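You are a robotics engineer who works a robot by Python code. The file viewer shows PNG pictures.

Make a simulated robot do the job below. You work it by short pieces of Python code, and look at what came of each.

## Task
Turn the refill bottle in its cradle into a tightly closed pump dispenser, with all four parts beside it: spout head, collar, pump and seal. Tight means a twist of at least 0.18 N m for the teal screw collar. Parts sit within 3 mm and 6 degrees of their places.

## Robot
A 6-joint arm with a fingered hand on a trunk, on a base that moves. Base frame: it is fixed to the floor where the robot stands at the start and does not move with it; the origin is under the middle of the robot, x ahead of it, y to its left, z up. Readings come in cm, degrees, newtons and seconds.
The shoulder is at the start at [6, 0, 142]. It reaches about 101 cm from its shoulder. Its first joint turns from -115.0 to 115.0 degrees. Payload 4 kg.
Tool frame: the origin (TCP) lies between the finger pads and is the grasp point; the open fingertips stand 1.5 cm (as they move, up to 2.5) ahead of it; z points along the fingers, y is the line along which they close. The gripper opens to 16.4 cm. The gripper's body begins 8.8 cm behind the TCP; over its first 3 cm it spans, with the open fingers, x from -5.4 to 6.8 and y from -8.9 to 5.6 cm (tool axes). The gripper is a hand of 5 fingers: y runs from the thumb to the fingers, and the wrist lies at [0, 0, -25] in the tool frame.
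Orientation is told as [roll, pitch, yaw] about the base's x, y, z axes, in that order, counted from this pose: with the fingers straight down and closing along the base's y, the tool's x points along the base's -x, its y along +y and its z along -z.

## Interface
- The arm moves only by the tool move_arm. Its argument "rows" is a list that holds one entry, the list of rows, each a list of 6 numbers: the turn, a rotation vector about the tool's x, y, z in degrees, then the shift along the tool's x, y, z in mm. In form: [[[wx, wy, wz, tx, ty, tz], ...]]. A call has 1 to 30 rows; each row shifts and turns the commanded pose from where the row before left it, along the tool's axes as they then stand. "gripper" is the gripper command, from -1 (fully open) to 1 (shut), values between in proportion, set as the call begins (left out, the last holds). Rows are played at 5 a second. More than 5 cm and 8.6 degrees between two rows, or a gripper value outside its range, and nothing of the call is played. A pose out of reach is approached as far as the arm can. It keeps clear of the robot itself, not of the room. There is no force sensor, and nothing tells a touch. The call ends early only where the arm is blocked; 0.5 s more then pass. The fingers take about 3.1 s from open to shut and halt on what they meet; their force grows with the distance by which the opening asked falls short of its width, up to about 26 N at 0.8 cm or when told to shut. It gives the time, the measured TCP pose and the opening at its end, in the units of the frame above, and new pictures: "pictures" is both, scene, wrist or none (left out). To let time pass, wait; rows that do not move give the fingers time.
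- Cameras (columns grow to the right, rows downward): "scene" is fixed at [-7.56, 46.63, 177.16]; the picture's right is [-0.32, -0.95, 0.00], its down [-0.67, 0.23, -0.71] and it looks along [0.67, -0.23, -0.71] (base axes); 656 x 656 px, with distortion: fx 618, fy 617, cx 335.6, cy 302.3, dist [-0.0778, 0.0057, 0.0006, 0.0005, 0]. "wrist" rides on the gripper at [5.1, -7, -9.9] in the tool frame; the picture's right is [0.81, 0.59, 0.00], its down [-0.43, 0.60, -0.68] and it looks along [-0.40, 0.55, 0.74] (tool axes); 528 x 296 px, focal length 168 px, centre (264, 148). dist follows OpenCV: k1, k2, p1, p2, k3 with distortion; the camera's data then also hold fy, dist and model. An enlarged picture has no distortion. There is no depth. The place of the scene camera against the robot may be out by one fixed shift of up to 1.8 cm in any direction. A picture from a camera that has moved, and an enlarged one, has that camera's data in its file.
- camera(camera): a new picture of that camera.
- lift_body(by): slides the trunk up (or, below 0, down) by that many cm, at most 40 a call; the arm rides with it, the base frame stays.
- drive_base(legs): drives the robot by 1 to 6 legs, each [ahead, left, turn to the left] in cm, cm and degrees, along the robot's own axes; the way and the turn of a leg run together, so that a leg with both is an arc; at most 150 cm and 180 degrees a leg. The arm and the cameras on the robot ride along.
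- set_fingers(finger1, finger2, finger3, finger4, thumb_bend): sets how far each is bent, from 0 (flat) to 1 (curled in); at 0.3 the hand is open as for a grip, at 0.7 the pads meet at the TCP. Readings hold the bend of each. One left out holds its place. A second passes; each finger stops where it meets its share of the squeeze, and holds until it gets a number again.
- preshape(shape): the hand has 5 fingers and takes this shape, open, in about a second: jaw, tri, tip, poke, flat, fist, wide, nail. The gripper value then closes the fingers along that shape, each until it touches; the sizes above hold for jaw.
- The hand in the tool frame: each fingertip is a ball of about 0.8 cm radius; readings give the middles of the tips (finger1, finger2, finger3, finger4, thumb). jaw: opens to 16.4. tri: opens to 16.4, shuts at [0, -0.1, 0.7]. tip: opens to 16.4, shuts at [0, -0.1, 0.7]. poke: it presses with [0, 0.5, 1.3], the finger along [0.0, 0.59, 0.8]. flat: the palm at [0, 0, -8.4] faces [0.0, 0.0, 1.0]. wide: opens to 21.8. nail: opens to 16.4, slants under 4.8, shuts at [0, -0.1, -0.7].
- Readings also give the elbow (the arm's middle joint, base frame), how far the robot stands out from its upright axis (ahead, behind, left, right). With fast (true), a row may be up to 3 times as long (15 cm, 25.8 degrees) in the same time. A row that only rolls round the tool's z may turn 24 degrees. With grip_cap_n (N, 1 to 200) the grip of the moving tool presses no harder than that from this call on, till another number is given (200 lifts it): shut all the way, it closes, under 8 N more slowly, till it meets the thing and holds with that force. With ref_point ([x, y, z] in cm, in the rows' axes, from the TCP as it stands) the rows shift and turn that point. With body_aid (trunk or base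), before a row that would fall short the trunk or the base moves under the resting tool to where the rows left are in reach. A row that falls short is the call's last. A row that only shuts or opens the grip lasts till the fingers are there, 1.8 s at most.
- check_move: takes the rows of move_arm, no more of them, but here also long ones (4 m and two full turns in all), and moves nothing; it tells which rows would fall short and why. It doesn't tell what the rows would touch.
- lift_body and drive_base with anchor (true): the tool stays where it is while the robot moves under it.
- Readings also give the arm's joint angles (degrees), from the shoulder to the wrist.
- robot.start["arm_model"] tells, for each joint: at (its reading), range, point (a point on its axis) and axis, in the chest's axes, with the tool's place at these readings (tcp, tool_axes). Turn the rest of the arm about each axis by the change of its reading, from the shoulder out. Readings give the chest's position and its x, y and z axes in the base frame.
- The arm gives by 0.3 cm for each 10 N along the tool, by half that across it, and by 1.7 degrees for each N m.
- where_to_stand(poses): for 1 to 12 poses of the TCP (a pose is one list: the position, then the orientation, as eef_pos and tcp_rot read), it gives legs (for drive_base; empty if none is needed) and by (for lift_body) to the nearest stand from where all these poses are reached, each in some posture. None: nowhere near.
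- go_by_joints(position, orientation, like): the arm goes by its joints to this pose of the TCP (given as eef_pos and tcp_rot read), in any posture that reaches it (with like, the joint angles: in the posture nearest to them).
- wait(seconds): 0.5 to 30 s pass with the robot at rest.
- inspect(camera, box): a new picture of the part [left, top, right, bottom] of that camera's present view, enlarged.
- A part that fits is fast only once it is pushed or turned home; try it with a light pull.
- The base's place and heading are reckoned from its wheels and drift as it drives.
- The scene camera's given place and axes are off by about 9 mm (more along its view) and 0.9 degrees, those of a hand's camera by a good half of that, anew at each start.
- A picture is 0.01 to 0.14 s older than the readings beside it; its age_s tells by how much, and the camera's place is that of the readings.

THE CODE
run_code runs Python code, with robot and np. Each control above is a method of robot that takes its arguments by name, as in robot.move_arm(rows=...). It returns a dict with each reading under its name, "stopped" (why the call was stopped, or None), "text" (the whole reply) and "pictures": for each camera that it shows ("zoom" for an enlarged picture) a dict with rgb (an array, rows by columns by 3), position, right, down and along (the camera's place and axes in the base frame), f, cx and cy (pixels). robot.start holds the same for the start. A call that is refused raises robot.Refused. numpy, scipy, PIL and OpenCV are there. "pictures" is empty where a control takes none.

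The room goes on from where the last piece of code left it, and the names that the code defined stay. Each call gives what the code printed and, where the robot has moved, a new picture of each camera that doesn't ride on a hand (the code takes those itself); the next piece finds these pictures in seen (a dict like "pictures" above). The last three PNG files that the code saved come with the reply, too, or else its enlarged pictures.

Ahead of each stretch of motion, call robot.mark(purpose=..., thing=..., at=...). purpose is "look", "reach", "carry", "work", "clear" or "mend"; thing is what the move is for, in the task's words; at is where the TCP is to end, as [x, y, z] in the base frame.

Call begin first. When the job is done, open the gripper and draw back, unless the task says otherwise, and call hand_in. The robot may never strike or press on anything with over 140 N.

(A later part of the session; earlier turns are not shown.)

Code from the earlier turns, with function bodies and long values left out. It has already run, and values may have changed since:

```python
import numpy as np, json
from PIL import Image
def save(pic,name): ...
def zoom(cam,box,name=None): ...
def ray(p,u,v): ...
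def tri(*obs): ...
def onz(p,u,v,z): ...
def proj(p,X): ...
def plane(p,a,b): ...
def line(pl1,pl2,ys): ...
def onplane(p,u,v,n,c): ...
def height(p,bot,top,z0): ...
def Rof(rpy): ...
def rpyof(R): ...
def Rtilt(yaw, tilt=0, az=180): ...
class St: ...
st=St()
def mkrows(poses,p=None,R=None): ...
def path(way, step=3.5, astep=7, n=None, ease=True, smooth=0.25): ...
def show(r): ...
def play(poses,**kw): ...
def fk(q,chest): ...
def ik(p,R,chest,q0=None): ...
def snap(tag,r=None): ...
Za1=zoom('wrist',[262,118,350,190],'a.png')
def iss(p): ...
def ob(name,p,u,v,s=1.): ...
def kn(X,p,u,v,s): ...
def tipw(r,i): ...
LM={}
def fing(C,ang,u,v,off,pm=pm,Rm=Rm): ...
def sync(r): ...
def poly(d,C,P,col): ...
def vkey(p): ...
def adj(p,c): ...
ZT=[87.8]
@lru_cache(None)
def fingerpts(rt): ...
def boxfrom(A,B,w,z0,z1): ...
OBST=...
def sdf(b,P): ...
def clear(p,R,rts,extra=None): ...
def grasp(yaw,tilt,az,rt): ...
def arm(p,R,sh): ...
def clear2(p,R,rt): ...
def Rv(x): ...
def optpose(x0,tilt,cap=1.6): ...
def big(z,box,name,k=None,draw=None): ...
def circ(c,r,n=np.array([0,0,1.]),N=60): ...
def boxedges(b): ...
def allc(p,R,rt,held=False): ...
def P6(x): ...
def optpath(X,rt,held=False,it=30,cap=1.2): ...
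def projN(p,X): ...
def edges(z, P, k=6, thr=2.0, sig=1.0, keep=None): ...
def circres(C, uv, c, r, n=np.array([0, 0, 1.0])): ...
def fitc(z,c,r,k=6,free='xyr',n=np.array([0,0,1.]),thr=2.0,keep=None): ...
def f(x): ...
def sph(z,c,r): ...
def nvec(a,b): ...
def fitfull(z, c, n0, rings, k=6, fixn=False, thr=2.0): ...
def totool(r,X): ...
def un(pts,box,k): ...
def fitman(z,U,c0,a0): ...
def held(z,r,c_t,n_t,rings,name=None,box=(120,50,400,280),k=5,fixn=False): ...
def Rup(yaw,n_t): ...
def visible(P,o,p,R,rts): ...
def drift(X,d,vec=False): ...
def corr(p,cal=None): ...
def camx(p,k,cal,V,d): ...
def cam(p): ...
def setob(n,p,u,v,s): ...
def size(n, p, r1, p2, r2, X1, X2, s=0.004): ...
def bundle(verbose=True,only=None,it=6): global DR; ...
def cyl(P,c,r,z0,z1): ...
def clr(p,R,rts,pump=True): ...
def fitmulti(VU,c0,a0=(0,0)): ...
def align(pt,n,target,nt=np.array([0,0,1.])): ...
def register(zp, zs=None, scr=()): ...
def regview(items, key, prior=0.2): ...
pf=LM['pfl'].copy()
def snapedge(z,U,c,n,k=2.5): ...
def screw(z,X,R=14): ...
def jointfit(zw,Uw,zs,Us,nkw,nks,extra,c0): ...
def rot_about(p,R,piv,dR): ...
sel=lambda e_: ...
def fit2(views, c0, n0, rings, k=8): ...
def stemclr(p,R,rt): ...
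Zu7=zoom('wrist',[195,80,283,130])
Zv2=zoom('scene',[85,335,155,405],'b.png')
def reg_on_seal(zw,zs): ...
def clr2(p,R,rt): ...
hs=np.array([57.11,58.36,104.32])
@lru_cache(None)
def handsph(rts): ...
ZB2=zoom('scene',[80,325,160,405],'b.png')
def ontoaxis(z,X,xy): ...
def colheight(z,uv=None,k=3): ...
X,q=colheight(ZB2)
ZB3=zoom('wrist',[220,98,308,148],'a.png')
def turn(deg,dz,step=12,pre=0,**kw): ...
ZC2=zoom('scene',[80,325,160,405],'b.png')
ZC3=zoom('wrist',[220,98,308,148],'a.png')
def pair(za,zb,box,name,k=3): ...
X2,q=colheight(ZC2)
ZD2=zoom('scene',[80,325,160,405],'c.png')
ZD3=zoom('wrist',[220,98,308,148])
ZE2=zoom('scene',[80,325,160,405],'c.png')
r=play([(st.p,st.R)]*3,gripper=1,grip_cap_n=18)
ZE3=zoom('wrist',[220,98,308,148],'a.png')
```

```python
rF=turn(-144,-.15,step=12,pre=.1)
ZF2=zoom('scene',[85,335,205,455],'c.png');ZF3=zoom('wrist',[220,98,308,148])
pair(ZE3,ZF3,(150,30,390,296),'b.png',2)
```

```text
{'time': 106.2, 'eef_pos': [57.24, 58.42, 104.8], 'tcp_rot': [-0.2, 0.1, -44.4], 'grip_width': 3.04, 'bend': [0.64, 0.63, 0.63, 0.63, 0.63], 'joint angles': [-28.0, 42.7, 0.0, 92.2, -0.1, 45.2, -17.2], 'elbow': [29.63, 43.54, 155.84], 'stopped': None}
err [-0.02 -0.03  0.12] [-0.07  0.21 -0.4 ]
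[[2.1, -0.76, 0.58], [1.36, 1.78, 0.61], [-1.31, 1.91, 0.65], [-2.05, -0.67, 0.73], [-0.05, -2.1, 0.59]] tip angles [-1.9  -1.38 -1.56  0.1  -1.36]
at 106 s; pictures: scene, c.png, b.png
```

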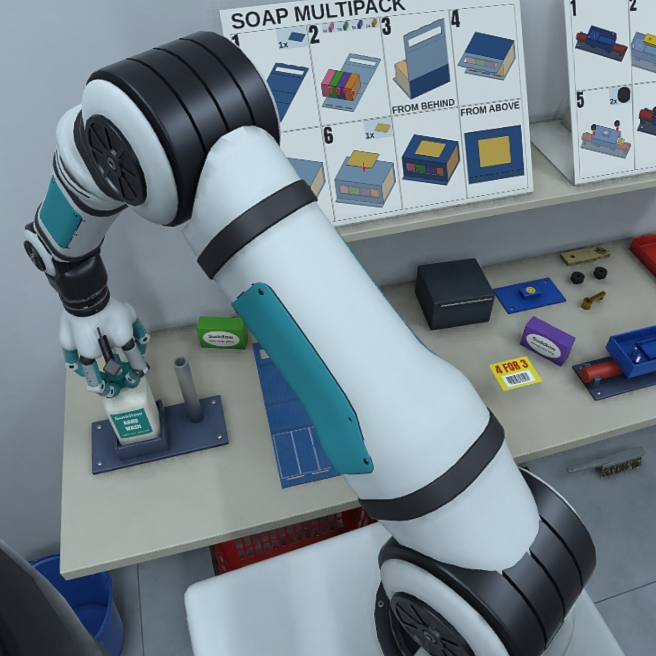

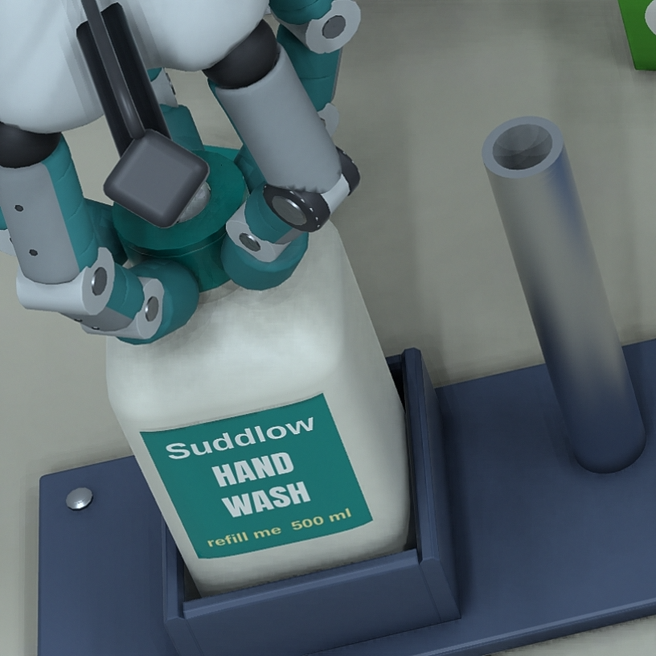

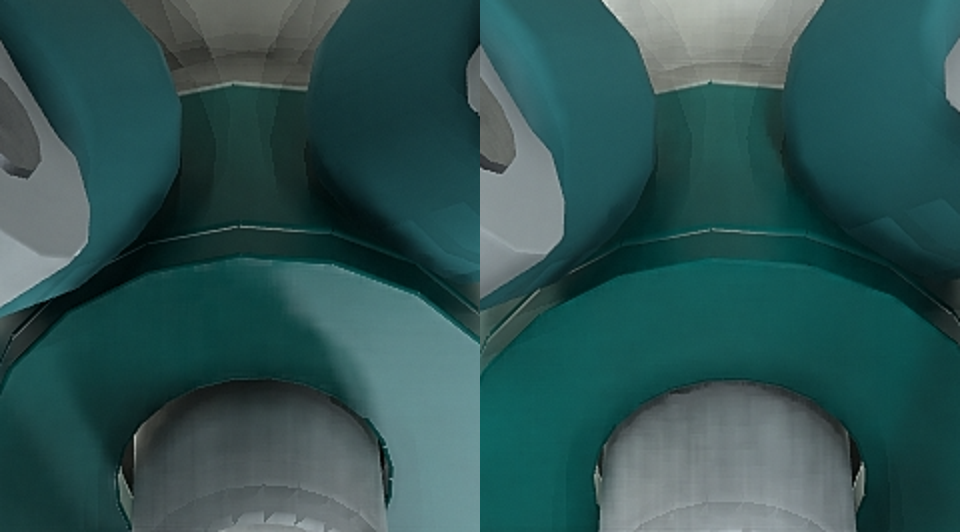

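```python
rG=turn(-72,-.07,step=12)
ZG2=zoom('scene',[85,335,205,455],'c.png');ZG3=zoom('wrist',[220,98,308,148])
pair(ZF3,ZG3,(150,30,390,296),'b.png',2)
```

```text
{'time': 107.8, 'eef_pos': [57.33, 58.48, 104.79], 'tcp_rot': [-0.2, -0.4, -116.1], 'grip_width': 3.04, 'bend': [0.64, 0.63, 0.63, 0.63, 0.63], 'joint angles': [-27.9, 42.9, 0.0, 92.0, -0.1, 45.4, 54.5], 'elbow': [29.53, 43.51, 155.76], 'stopped': None}
err [0.03 0.08 0.18] [-0.27  0.36 -0.1 ]
[[2.18, -0.6, 0.59], [1.36, 1.78, 0.61], [-1.39, 1.95, 0.58], [-2.05, -0.69, 0.61], [-0.05, -2.1, 0.59]] tip angles [ 2.61 -1.38 -0.52  0.6  -1.36]
at 108 s; pictures: scene, c.png, b.png
```

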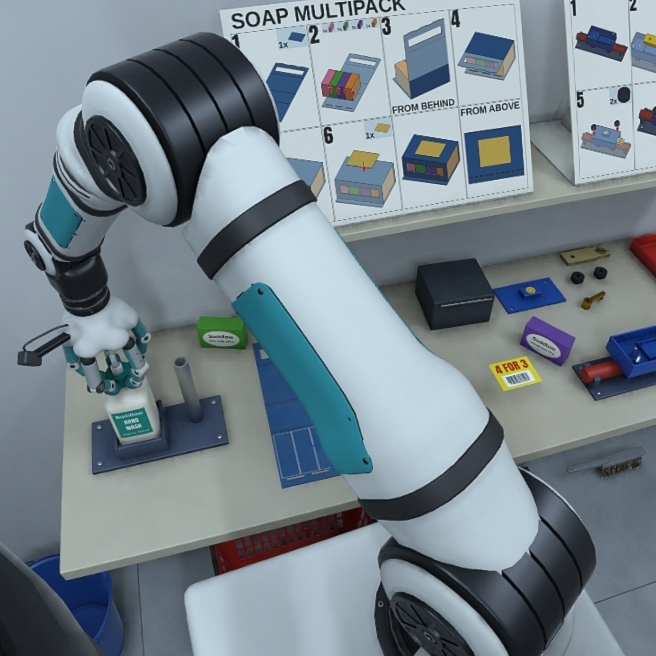

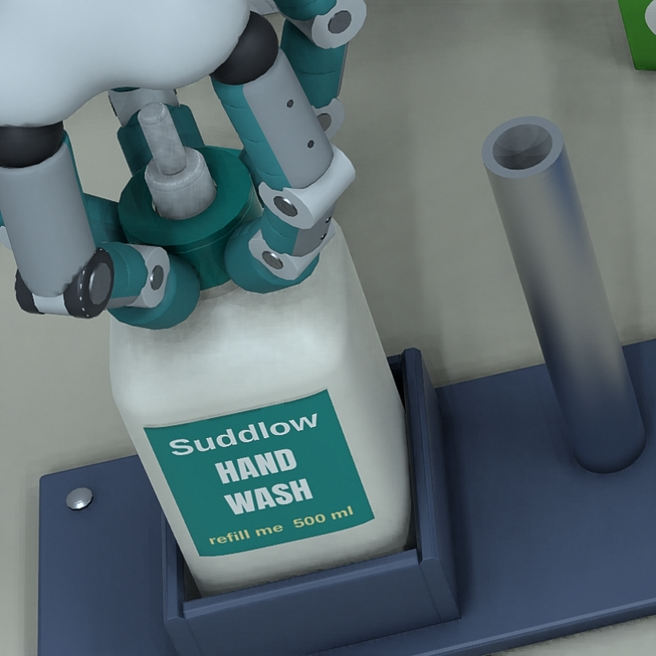

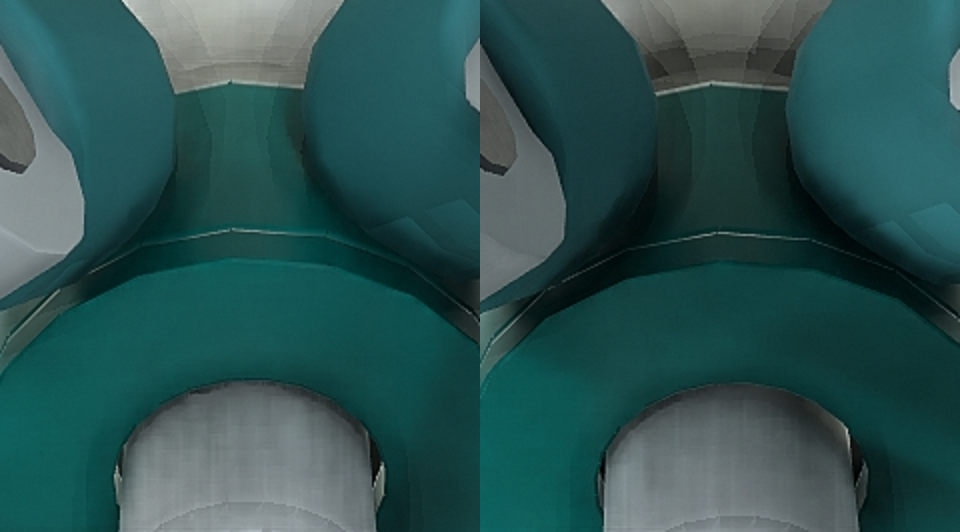

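```python
rH=turn(-48,-.04,step=10)
ZH2=zoom('scene',[85,335,205,455],'c.png');ZH3=zoom('wrist',[220,98,308,148])
pair(ZG3,ZH3,(150,30,390,296),'b.png',2)
```

```text
{'time': 109.3, 'eef_pos': [57.18, 58.43, 104.77], 'tcp_rot': [0.2, -0.3, -164.0], 'grip_width': 3.03, 'bend': [0.64, 0.63, 0.63, 0.63, 0.63], 'joint angles': [-27.9, 42.9, 0.0, 92.2, -0.1, 45.2, 102.3], 'elbow': [29.53, 43.51, 155.76], 'stopped': None}
err [-0.11  0.08  0.2 ] [-0.27  0.23  0.  ]
[[2.18, -0.6, 0.59], [1.36, 1.78, 0.61], [-1.39, 1.95, 0.58], [-2.1, -0.72, 0.72], [-0.05, -2.1, 0.59]] tip angles [ 2.61 -1.38 -0.52  0.92 -1.36]
at 109 s; pictures: scene, c.png, b.png
```

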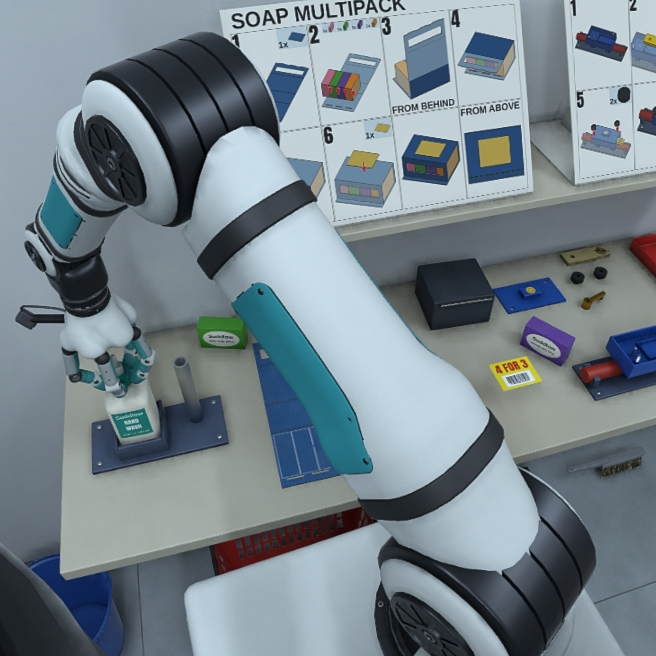

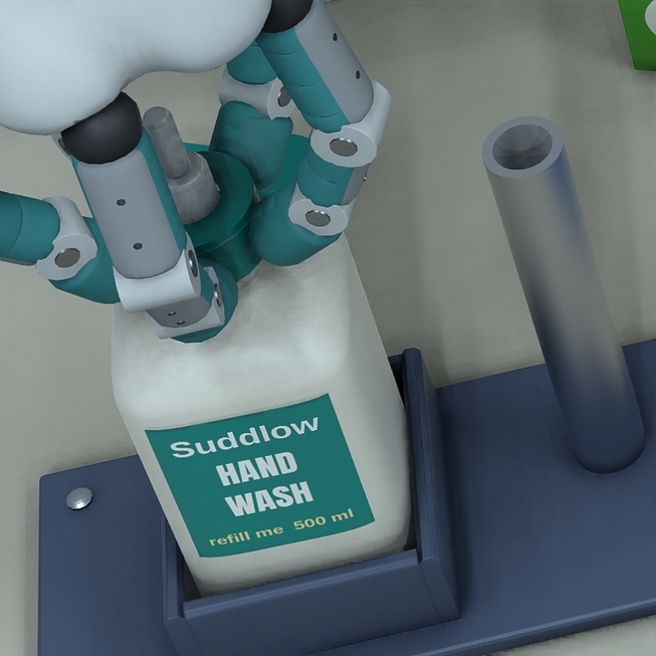

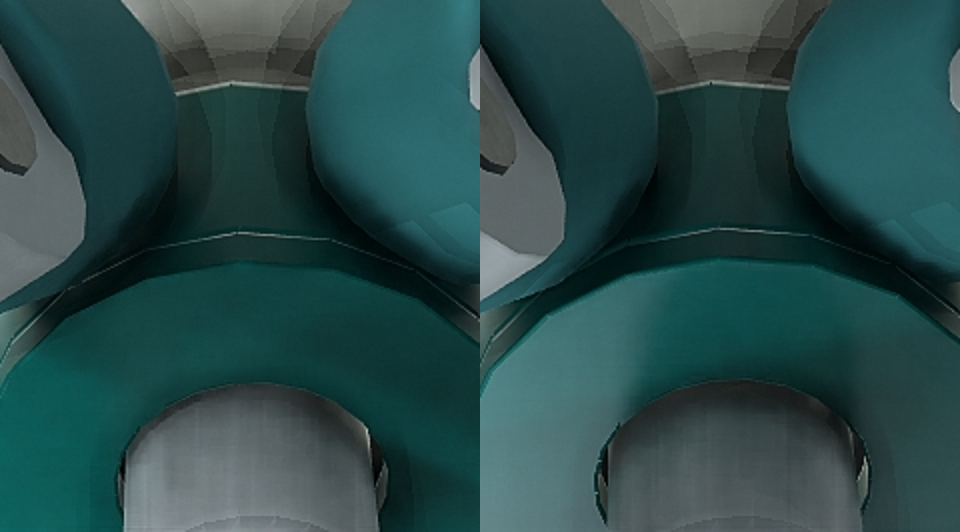

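```python
rI=turn(-64,-.03,step=10)
ZI2=zoom('scene',[85,335,205,455],'c.png');ZI3=zoom('wrist',[220,98,308,148])
pair(ZH3,ZI3,(150,30,390,296),'b.png',2)
```

```text
{'time': 111.1, 'eef_pos': [57.18, 58.48, 104.77], 'tcp_rot': [0.4, 0.0, 132.0], 'grip_width': 3.03, 'bend': [0.63, 0.63, 0.63, 0.63, 0.63], 'joint angles': [-27.9, 42.9, 0.0, 92.1, 0.2, 45.2, 166.2], 'elbow': [29.53, 43.51, 155.76], 'stopped': None}
err [-0.05  0.14  0.23] [-0.27  0.3   0.  ]
[[2.05, -0.68, 0.6], [1.36, 1.78, 0.61], [-1.34, 1.86, 0.61], [-2.1, -0.72, 0.72], [-0.05, -2.1, 0.59]] tip angles [-0.35 -1.38 -0.23  0.92 -1.36]
at 111 s; pictures: scene, c.png, b.png
```

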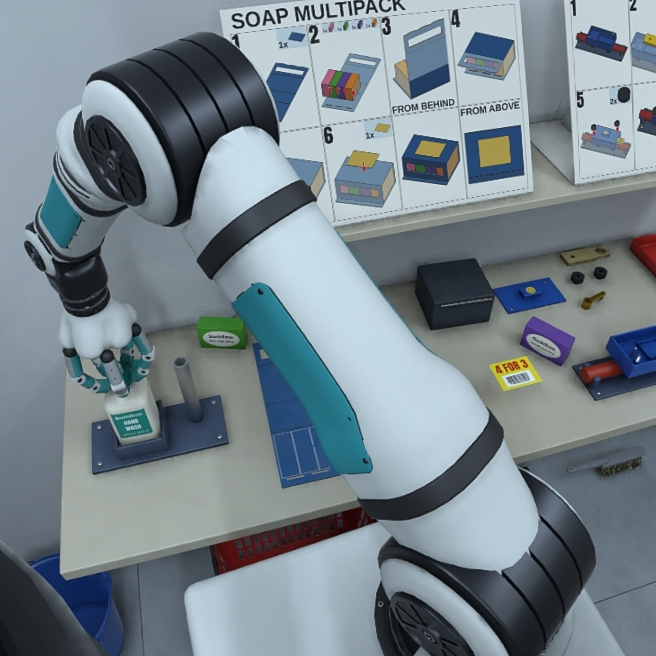

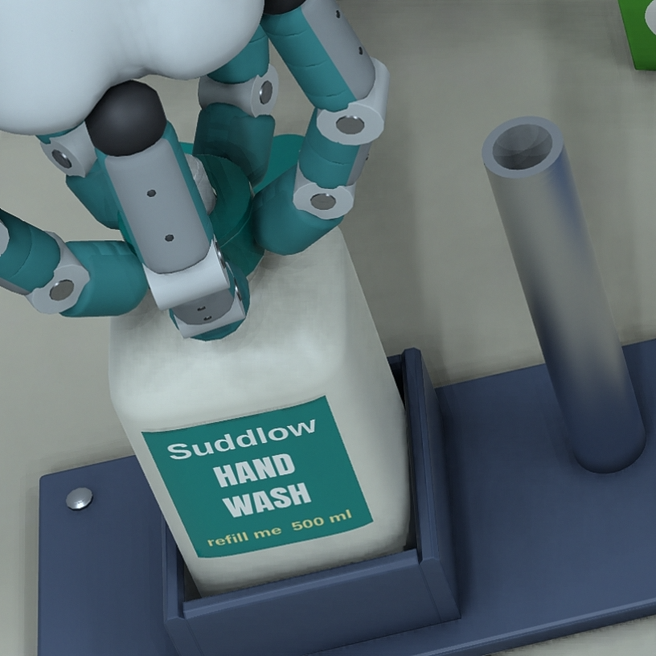

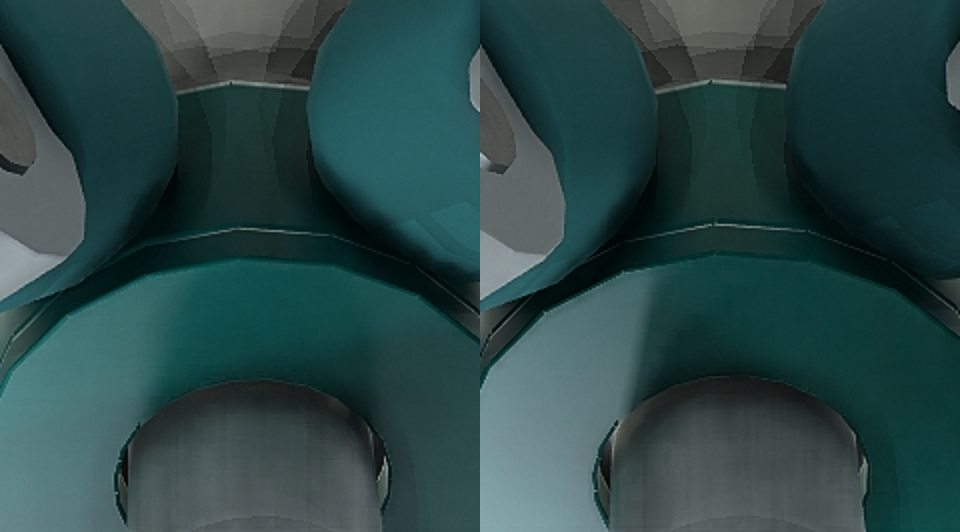

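```python
r=play([(st.p+[0,0,.12],st.R),(st.p+[0,0,.15],st.R),(st.p+[0,0,.15],st.R)],gripper=0.42);print(r['fingertips'])
r=turn(-10-st.yaw,0,step=23.5)
ZJ2=zoom('scene',[80,325,160,405],'c.png')
r=play([(st.p,st.R)]*3,gripper=1,grip_cap_n=18);rJ=r;print(r['fingertips'])
ZJ3=zoom('wrist',[220,98,308,148])
rK=turn(-50,-.08,step=10,pre=.05)
ZK2=zoom('scene',[85,335,205,455],'a.png');ZK3=zoom('wrist',[220,98,308,148])
pair(ZJ3,ZK3,(150,30,390,296),'b.png',2)
```

```text
{'time': 112.2, 'eef_pos': [57.21, 58.45, 104.77], 'tcp_rot': [0.3, -0.1, 132.0], 'grip_width': 4.68, 'bend': [0.59, 0.59, 0.59, 0.59, 0.58], 'joint angles': [-27.9, 42.6, 0.0, 92.3, 0.1, 45.2, 166.1], 'elbow': [29.76, 43.03, 155.81], 'stopped': None}
err [-0.02  0.11  0.08] [-0.13  0.29  0.  ]
[[2.89, -1.0, 0.58], [1.96, 2.5, 0.69], [-1.83, 2.44, 0.59], [-2.96, -1.05, 0.68], [-0.02, -3.05, 0.57]]
{'time': 114.7, 'eef_pos': [57.22, 58.58, 104.91], 'tcp_rot': [-0.1, 0.2, -10.1], 'grip_width': 4.82, 'bend': [0.59, 0.59, 0.59, 0.58, 0.58], 'joint angles': [-28.1, 42.6, 0.0, 92.3, 0.1, 45.2, -51.5], 'elbow': [29.21, 43.43, 155.74], 'stopped': None}
err [-0.    0.13  0.22] [-0.06  0.21 -0.1 ]
[[3.04, -0.99, 0.56], [1.84, 2.56, 0.58], [-1.83, 2.49, 0.56], [-3.03, -0.98, 0.67], [0.03, -3.12, 0.58]] tip angles [-0.04  0.29  0.31 -0.08  0.55]
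{'time': 116.3, 'eef_pos': [57.17, 58.47, 104.94], 'tcp_rot': [-0.2, 0.2, -10.2], 'grip_width': 3.01, 'bend': [0.63, 0.63, 0.64, 0.64, 0.62], 'joint angles': [-28.1, 42.7, 0.0, 92.2, 0.1, 45.2, -51.4], 'elbow': [29.73, 43.53, 155.87], 'stopped': None}
err [-0.05  0.02  0.25] [-0.16  0.23 -0.2 ]
[[2.2, -0.67, 0.75], [1.31, 1.87, 0.64], [-1.27, 1.83, 0.55], [-2.01, -0.69, 0.61], [0.04, -2.23, 0.62]]
{'time': 118.0, 'eef_pos': [57.15, 58.38, 104.83], 'tcp_rot': [-0.1, -0.2, -60.0], 'grip_width': 3.01, 'bend': [0.63, 0.63, 0.64, 0.64, 0.62], 'joint angles': [-28.1, 42.7, 0.0, 92.3, -0.2, 45.0, -1.3], 'elbow': [29.73, 43.53, 155.87], 'stopped': None}
err [-0.12 -0.06  0.27] [-0.22 -0.01 -0.  ]
[[2.16, -0.8, 0.67], [1.45, 1.86, 0.64], [-1.21, 1.74, 0.54], [-2.01, -0.65, 0.61], [0.04, -2.23, 0.62]] tip angles [-2.32 -1.94 -1.19 -0.08  1.03]
at 118 s; pictures: scene, c.png, a.png, b.png
```

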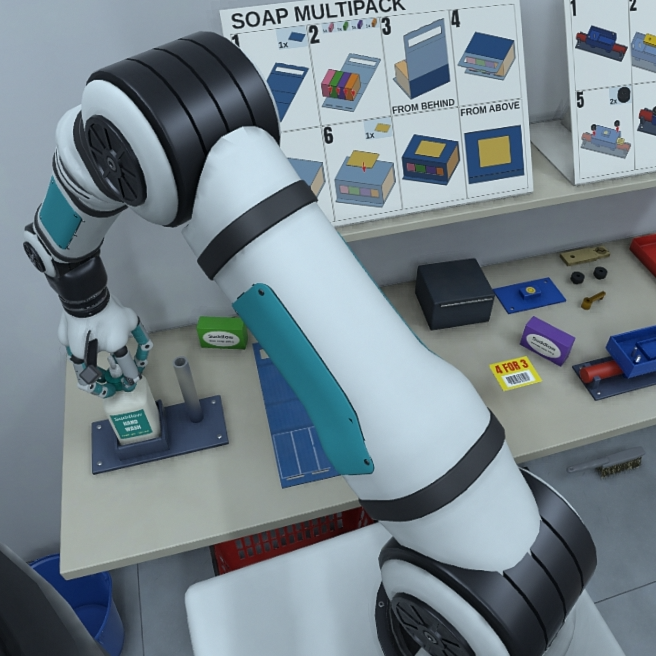

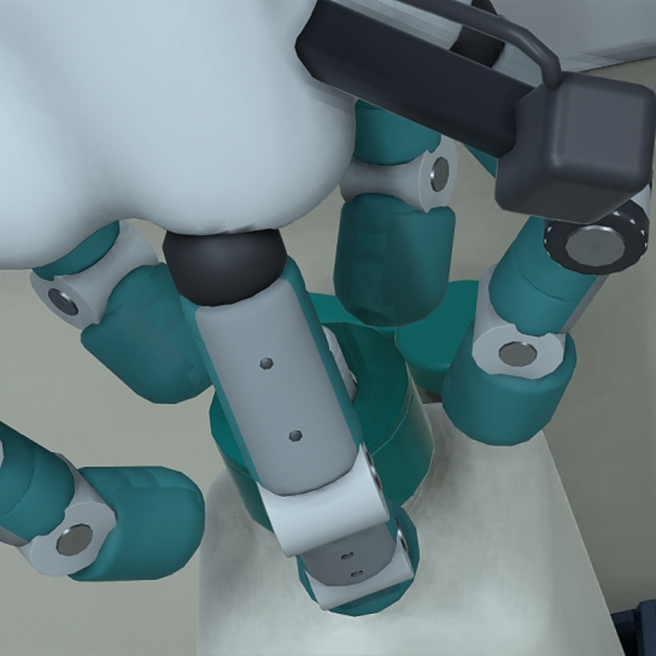

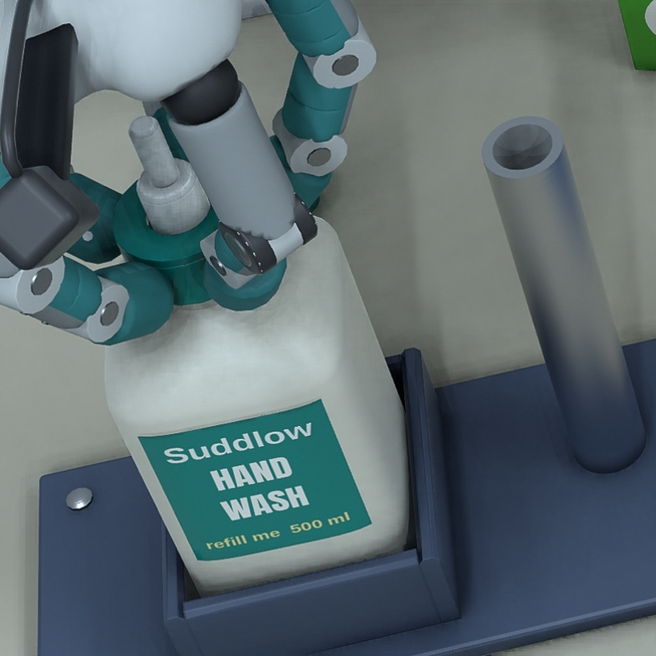

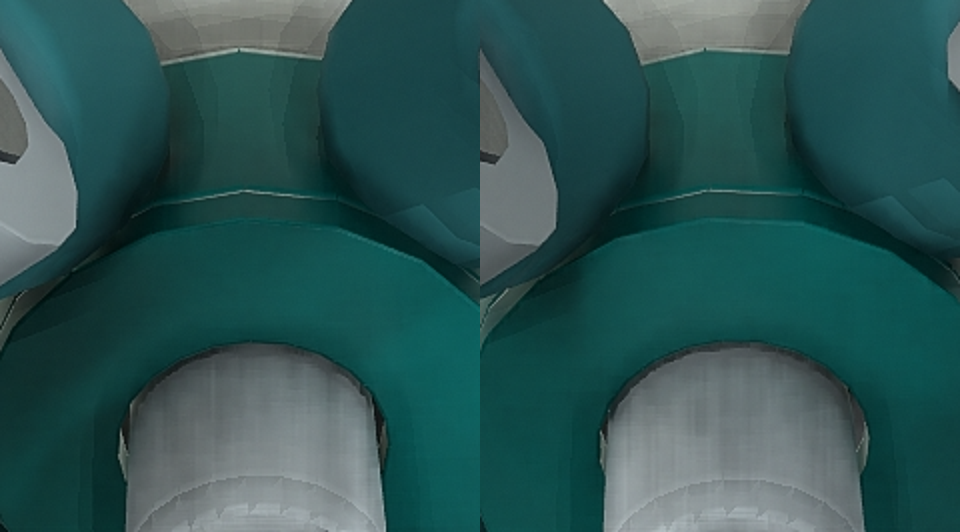

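```python
rL=turn(-13,0,step=4.5)
ZL2=zoom('scene',[85,335,205,455],'a.png');ZL3=zoom('wrist',[220,98,308,148])
pair(ZK3,ZL3,(150,30,390,296),'b.png',2)
```

```text
{'time': 119.1, 'eef_pos': [57.14, 58.35, 104.82], 'tcp_rot': [-0.2, -0.1, -72.7], 'grip_width': 2.96, 'bend': [0.63, 0.63, 0.64, 0.64, 0.63], 'joint angles': [-28.0, 42.7, 0.0, 92.3, 0.0, 45.0, 11.0], 'elbow': [29.73, 43.53, 155.87], 'stopped': None}
err [-0.14 -0.09  0.26] [-0.15  0.16  0.3 ]
[[2.16, -0.8, 0.67], [1.35, 1.7, 0.61], [-1.04, 1.87, 0.55], [-2.07, -0.54, 0.63], [0.04, -2.23, 0.62]] tip angles [-2.32 -2.45 -6.92 -3.38  1.03]
at 119 s; pictures: scene, a.png, b.png
```

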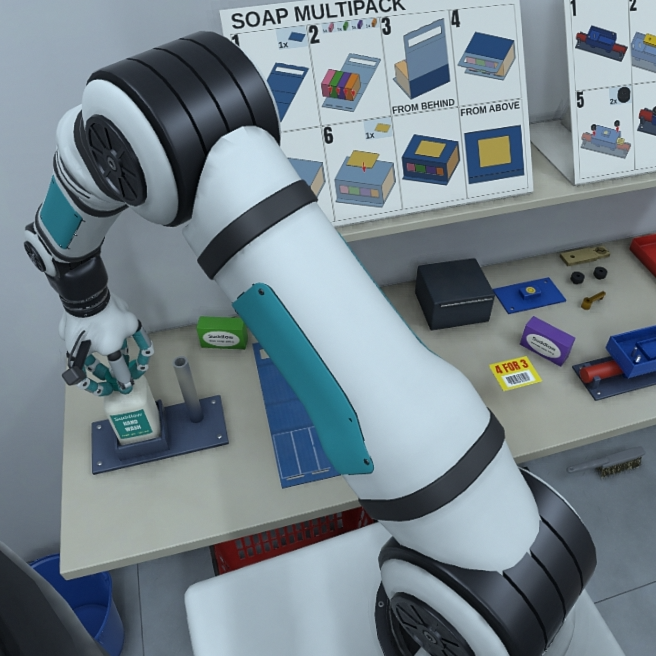

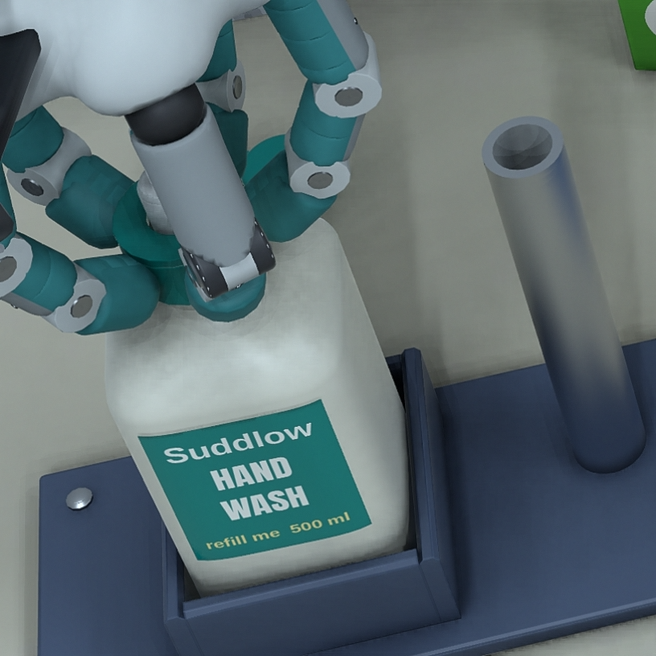

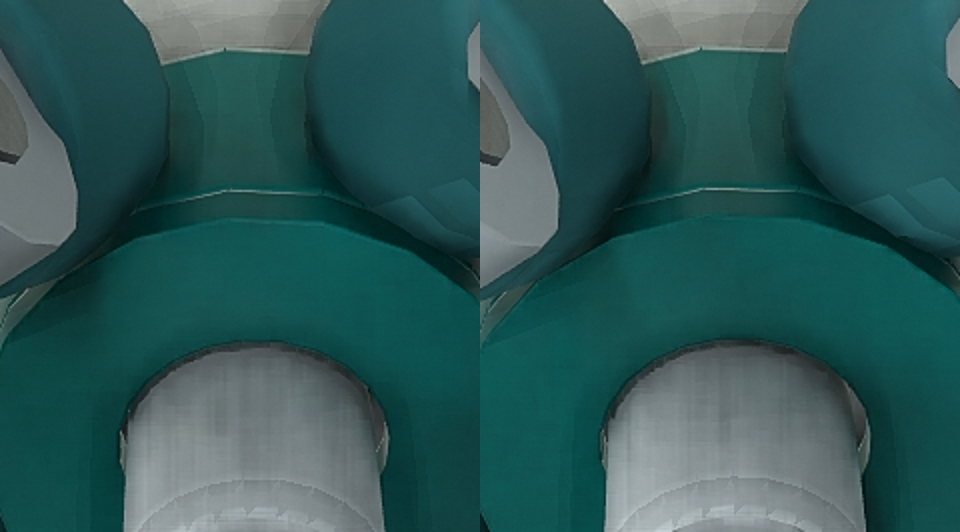

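```python
rM=turn(-15,0,step=4)
ZM2=zoom('scene',[85,335,205,455],'a.png');ZM3=zoom('wrist',[220,98,308,148])
pair(ZL3,ZM3,(150,30,390,296),'b.png',2)
```

```text
{'time': 120.5, 'eef_pos': [57.08, 58.42, 104.68], 'tcp_rot': [-0.2, 0.0, -87.5], 'grip_width': 2.96, 'bend': [0.63, 0.63, 0.64, 0.64, 0.63], 'joint angles': [-27.9, 42.7, 0.0, 92.3, 0.1, 45.0, 25.8], 'elbow': [29.73, 43.53, 155.87], 'stopped': None}
err [-0.21 -0.    0.12] [-0.01  0.2   0.5 ]
[[2.07, -0.78, 0.68], [1.58, 1.67, 0.5], [-1.14, 1.82, 0.5], [-2.07, -0.54, 0.63], [0.04, -2.23, 0.62]] tip angles [-2.65 -7.41 -3.94 -3.38  1.03]
at 120 s; pictures: scene, a.png, b.png
```

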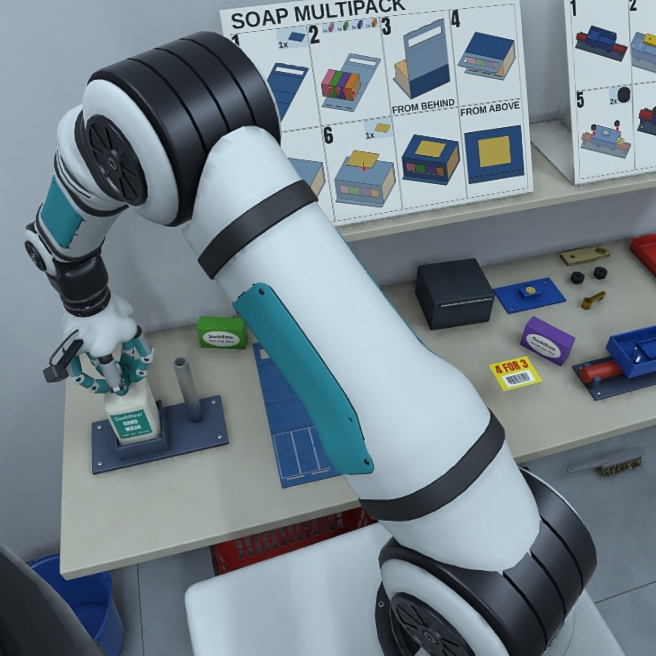

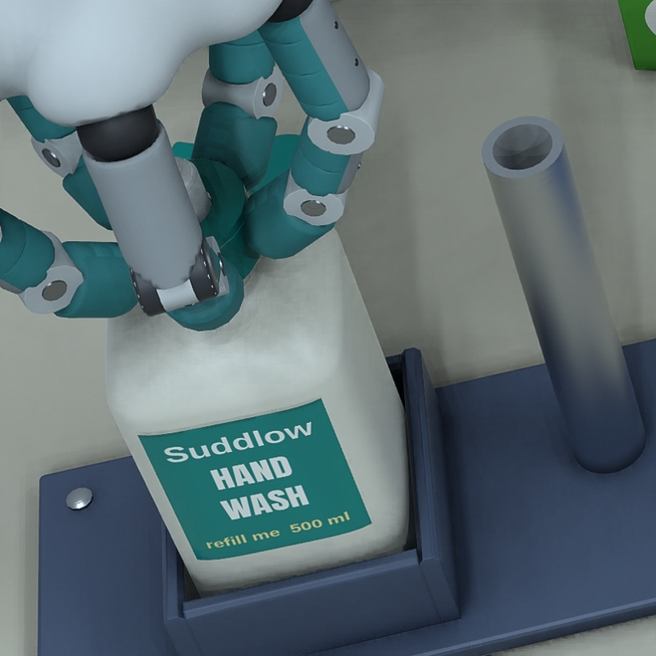

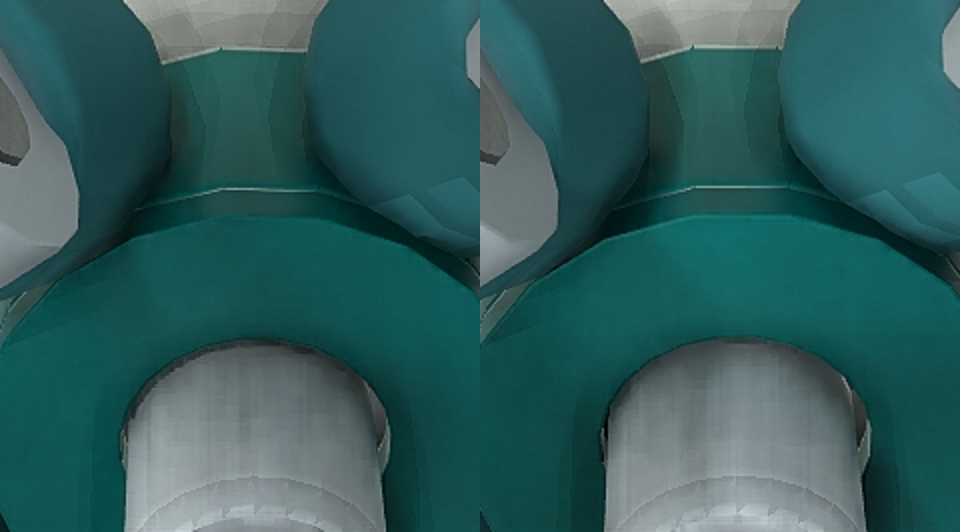

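```python
rN=turn(-12,0,step=4)
ZN2=zoom('scene',[85,335,205,455],'a.png');ZN3=zoom('wrist',[220,98,308,148])
pair(ZM3,ZN3,(150,30,390,296),'b.png',2)
# spout head geometry from the first enlarged scene picture
sp=LM['spout'].copy();print(sp)
```

```text
{'time': 121.6, 'eef_pos': [57.06, 58.41, 104.67], 'tcp_rot': [-0.2, 0.2, -98.8], 'grip_width': 3.06, 'bend': [0.63, 0.63, 0.64, 0.64, 0.62], 'joint angles': [-27.8, 42.7, 0.0, 92.5, 0.4, 44.8, 36.7], 'elbow': [29.57, 43.25, 156.12], 'stopped': None}
err [-0.24 -0.    0.11] [0.23 0.16 1.2 ]
[[2.11, -0.94, 0.7], [1.58, 1.67, 0.5], [-1.14, 1.82, 0.5], [-1.96, -0.62, 0.58], [0.04, -2.23, 0.62]] tip angles [-6.01 -7.41 -3.94 -0.45  1.03]
[71.74 57.71 89.76]
at 122 s; pictures: scene, a.png, b.png
```

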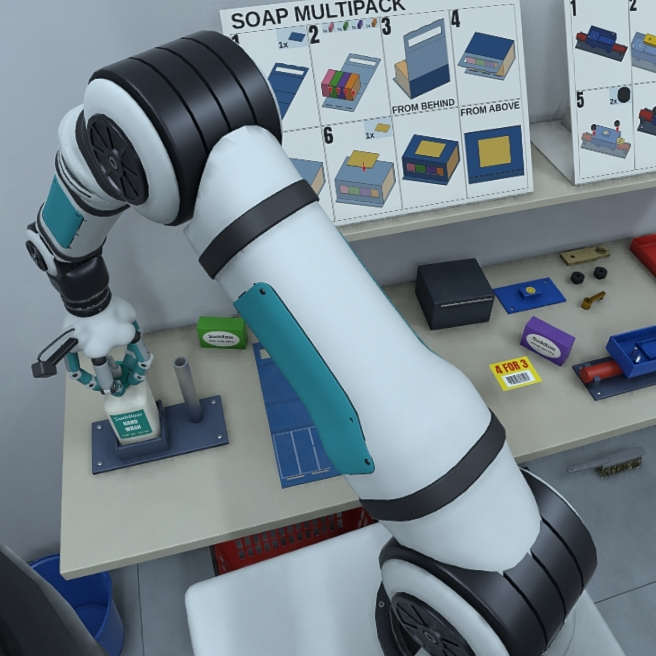

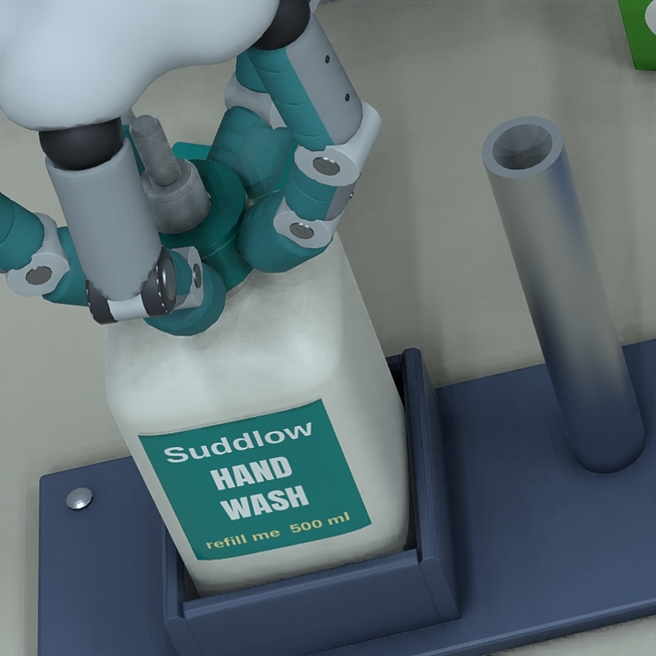

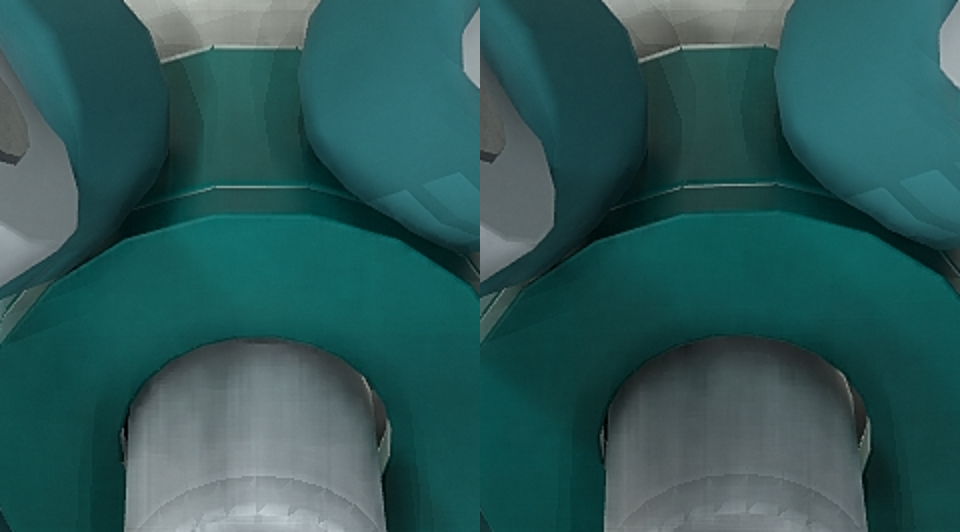

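```python
zt=ZT[0]
xa,ea,qa=fitc(Zv2,onz(cam(Zv2),475,277,89.76),1.2,k=5);print(xa,qa)
H=xa[:3]
nt=onz(cam(Zv2),293,252,89.6);nb=onz(cam(Zv2),415,266,89.6);print(nt,nb,np.degrees(np.arctan2(*(nt-H)[1::-1])),np.linalg.norm((nt-H)[:2]))
big(Zv2,(260,200,580,400),'a.png',k=3,draw=[(circ(H,1.15),'yellow'),(circ(H-[0,0,.15],1.3),'yellow'),(circ(H-[0,0,1.0],1.3),'red'),(circ(H-[0,0,1.8],.8),'red')])
big(Zu7,(150,70,330,250),'b.png',k=4,draw=[(circ(H,1.15),'yellow'),(circ(H-[0,0,1.0],1.3),'red'),(circ(H-[0,0,1.8],.8),'red')])
big(Za1,(130,100,200,180),'c.png',k=9,draw=[(circ(H,1.15),'yellow'),(circ(H-[0,0,1.0],1.3),'red'),(circ(H-[0,0,1.8],.8),'red')])
print(onz(cam(Za1),156,157,89.6))
```

```text
[71.84 57.77 89.76  1.29] (54, 0.58)
[73.86 61.12 89.6 ] [72.68 58.86 89.6 ] 59.072243966313074 3.9143898744008525
[73.77 61.49 89.6 ]
at 122 s; pictures: a.png, b.png, c.png
```

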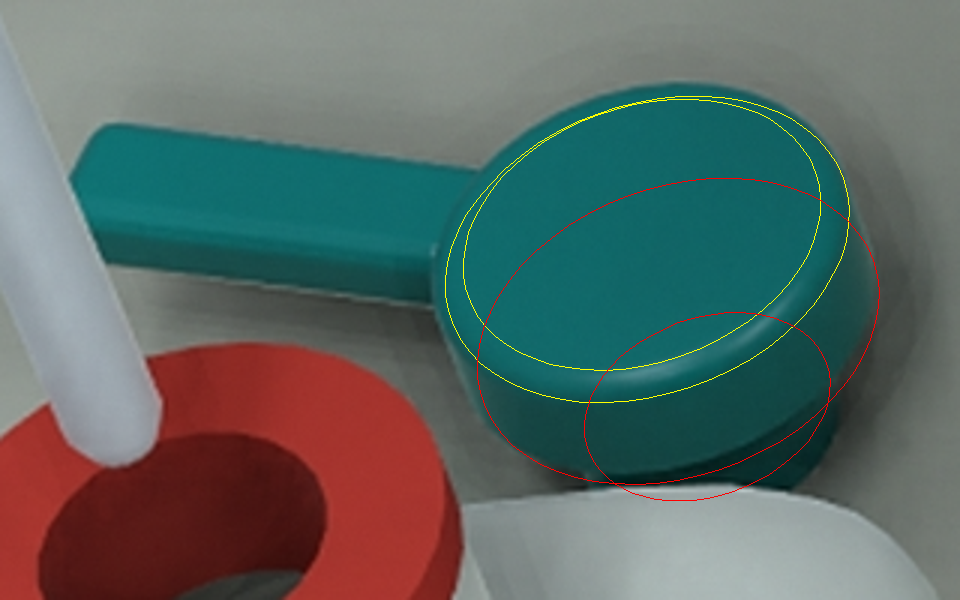

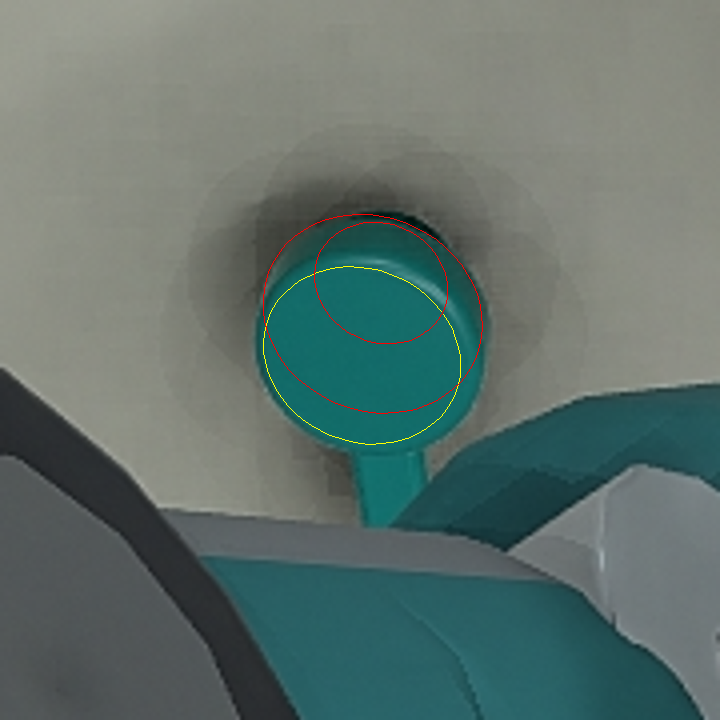

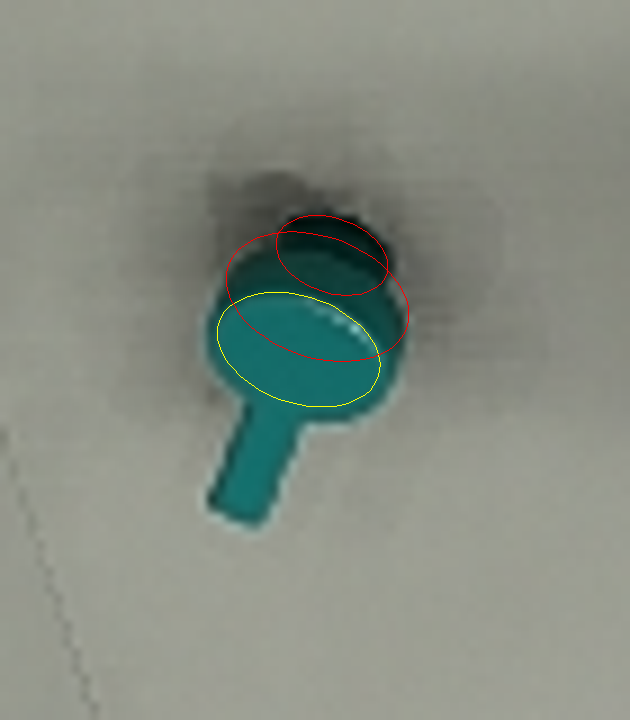

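```python
H=np.array([71.8,57.78,89.9]);Rh=Rtilt(-100)
OBST['wall']=boxfrom((77.2-2.1,0.6-30),(82.0,70.4),-10,0,200)
BOT=boxfrom(hs[:2]+[-3.1,-4.1],hs[:2]+[-2.7,4.4],-5.9,zt,102.2)
def clr3(p,R,rt):
    S=handsph((rt,)*5);P=S[:,:3]@R.T+p;rad=S[:,3]
    return np.array([(np.minimum(cyl(P,hs,.4,100,108.45),cyl(P,hs,1.76,100,104.9))-rad).min(),(sdf(BOT,P)-rad).min(),(cyl(P,pf,1.15,88,103.4)-rad).min()]+[(sdf(OBST[k],P)-rad).min() for k in('shelf','wall','table')])
ph=np.array([H[0],H[1],92.9])
way=[(st.p+[0,0,6.6],Rh),([68.5,58,110.5],Rh),([71.8,57.8,104],Rh),(ph,Rh)]
ps=path(way,step=2.4,smooth=.15);print(len(ps),np.array([clr3(p,R,3.0) for p,R in ps]).min(0),clr3(ph-[0,0,2.9],Rh,3.0))
t=robot.check_move(rows=[mkrows(ps+[(ph-[0,0,3],Rh)])])['text'];print(t)
if 'every row is in reach' in t:
    robot.mark(purpose='clear',thing='collar',at=list(st.p+[0,0,6.6]))
    r=play([(st.p,st.R)]*3,gripper=0.45);print(r['fingertips'])
    robot.mark(purpose='reach',thing='spout head',at=[H[0],H[1],90.0])
    r=play(ps);rO=r;print(r['fingertips'],r['chest position'])
    e=snap('O');save(e['w'],'c.png')
    ZO1=zoom('wrist',[205,75,325,160],'a.png');ZO2=zoom('scene',[85,330,165,410],'b.png')
```

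```text
19 [ 0.29  2.18  4.87 15.94  3.27  3.42] [ 6.64  3.24  9.68 18.04  3.27  0.52]
every row is in reach
fingertips at the last pose, as now bent (base frame): [[71.2, 60.1, 89.3], [73.7, 59.0, 89.4], [73.3, 56.4, 89.5], [70.8, 56.0, 89.4], [69.6, 58.2, 89.4]]
{'time': 123.1, 'eef_pos': [57.21, 58.46, 104.79], 'tcp_rot': [-0.1, 0.1, -100.1], 'grip_width': 4.59, 'bend': [0.59, 0.59, 0.59, 0.59, 0.59], 'joint angles': [-27.8, 42.6, 0.0, 92.6, 0.3, 44.6, 37.9], 'elbow': [29.71, 43.08, 155.85], 'stopped': None}
err [-0.09  0.05  0.23] [ 0.12  0.08 -0.1 ]
[[2.98, -1.05, 0.53], [1.79, 2.46, 0.73], [-1.66, 2.33, 0.74], [-2.89, -0.94, 0.52], [0.04, -3.08, 0.71]]
{'time': 127.3, 'eef_pos': [71.8, 57.88, 92.98], 'tcp_rot': [-0.1, 0.0, -100.1], 'grip_width': 4.53, 'bend': [0.59, 0.59, 0.59, 0.59, 0.59], 'joint angles': [-21.8, 75.6, 0.0, 48.3, 0.3, 56.0, 32.0], 'elbow': [38.51, 44.11, 137.42], 'stopped': None}
err [0.   0.1  0.08] [ 0.02  0.1  -0.1 ]
[[2.98, -1.05, 0.53], [1.79, 2.46, 0.73], [-1.86, 2.48, 0.51], [-2.89, -0.94, 0.52], [0.04, -3.08, 0.71]] [0.36, 31.0, 132.49]
at 127 s; pictures: scene, c.png, a.png, b.png
```

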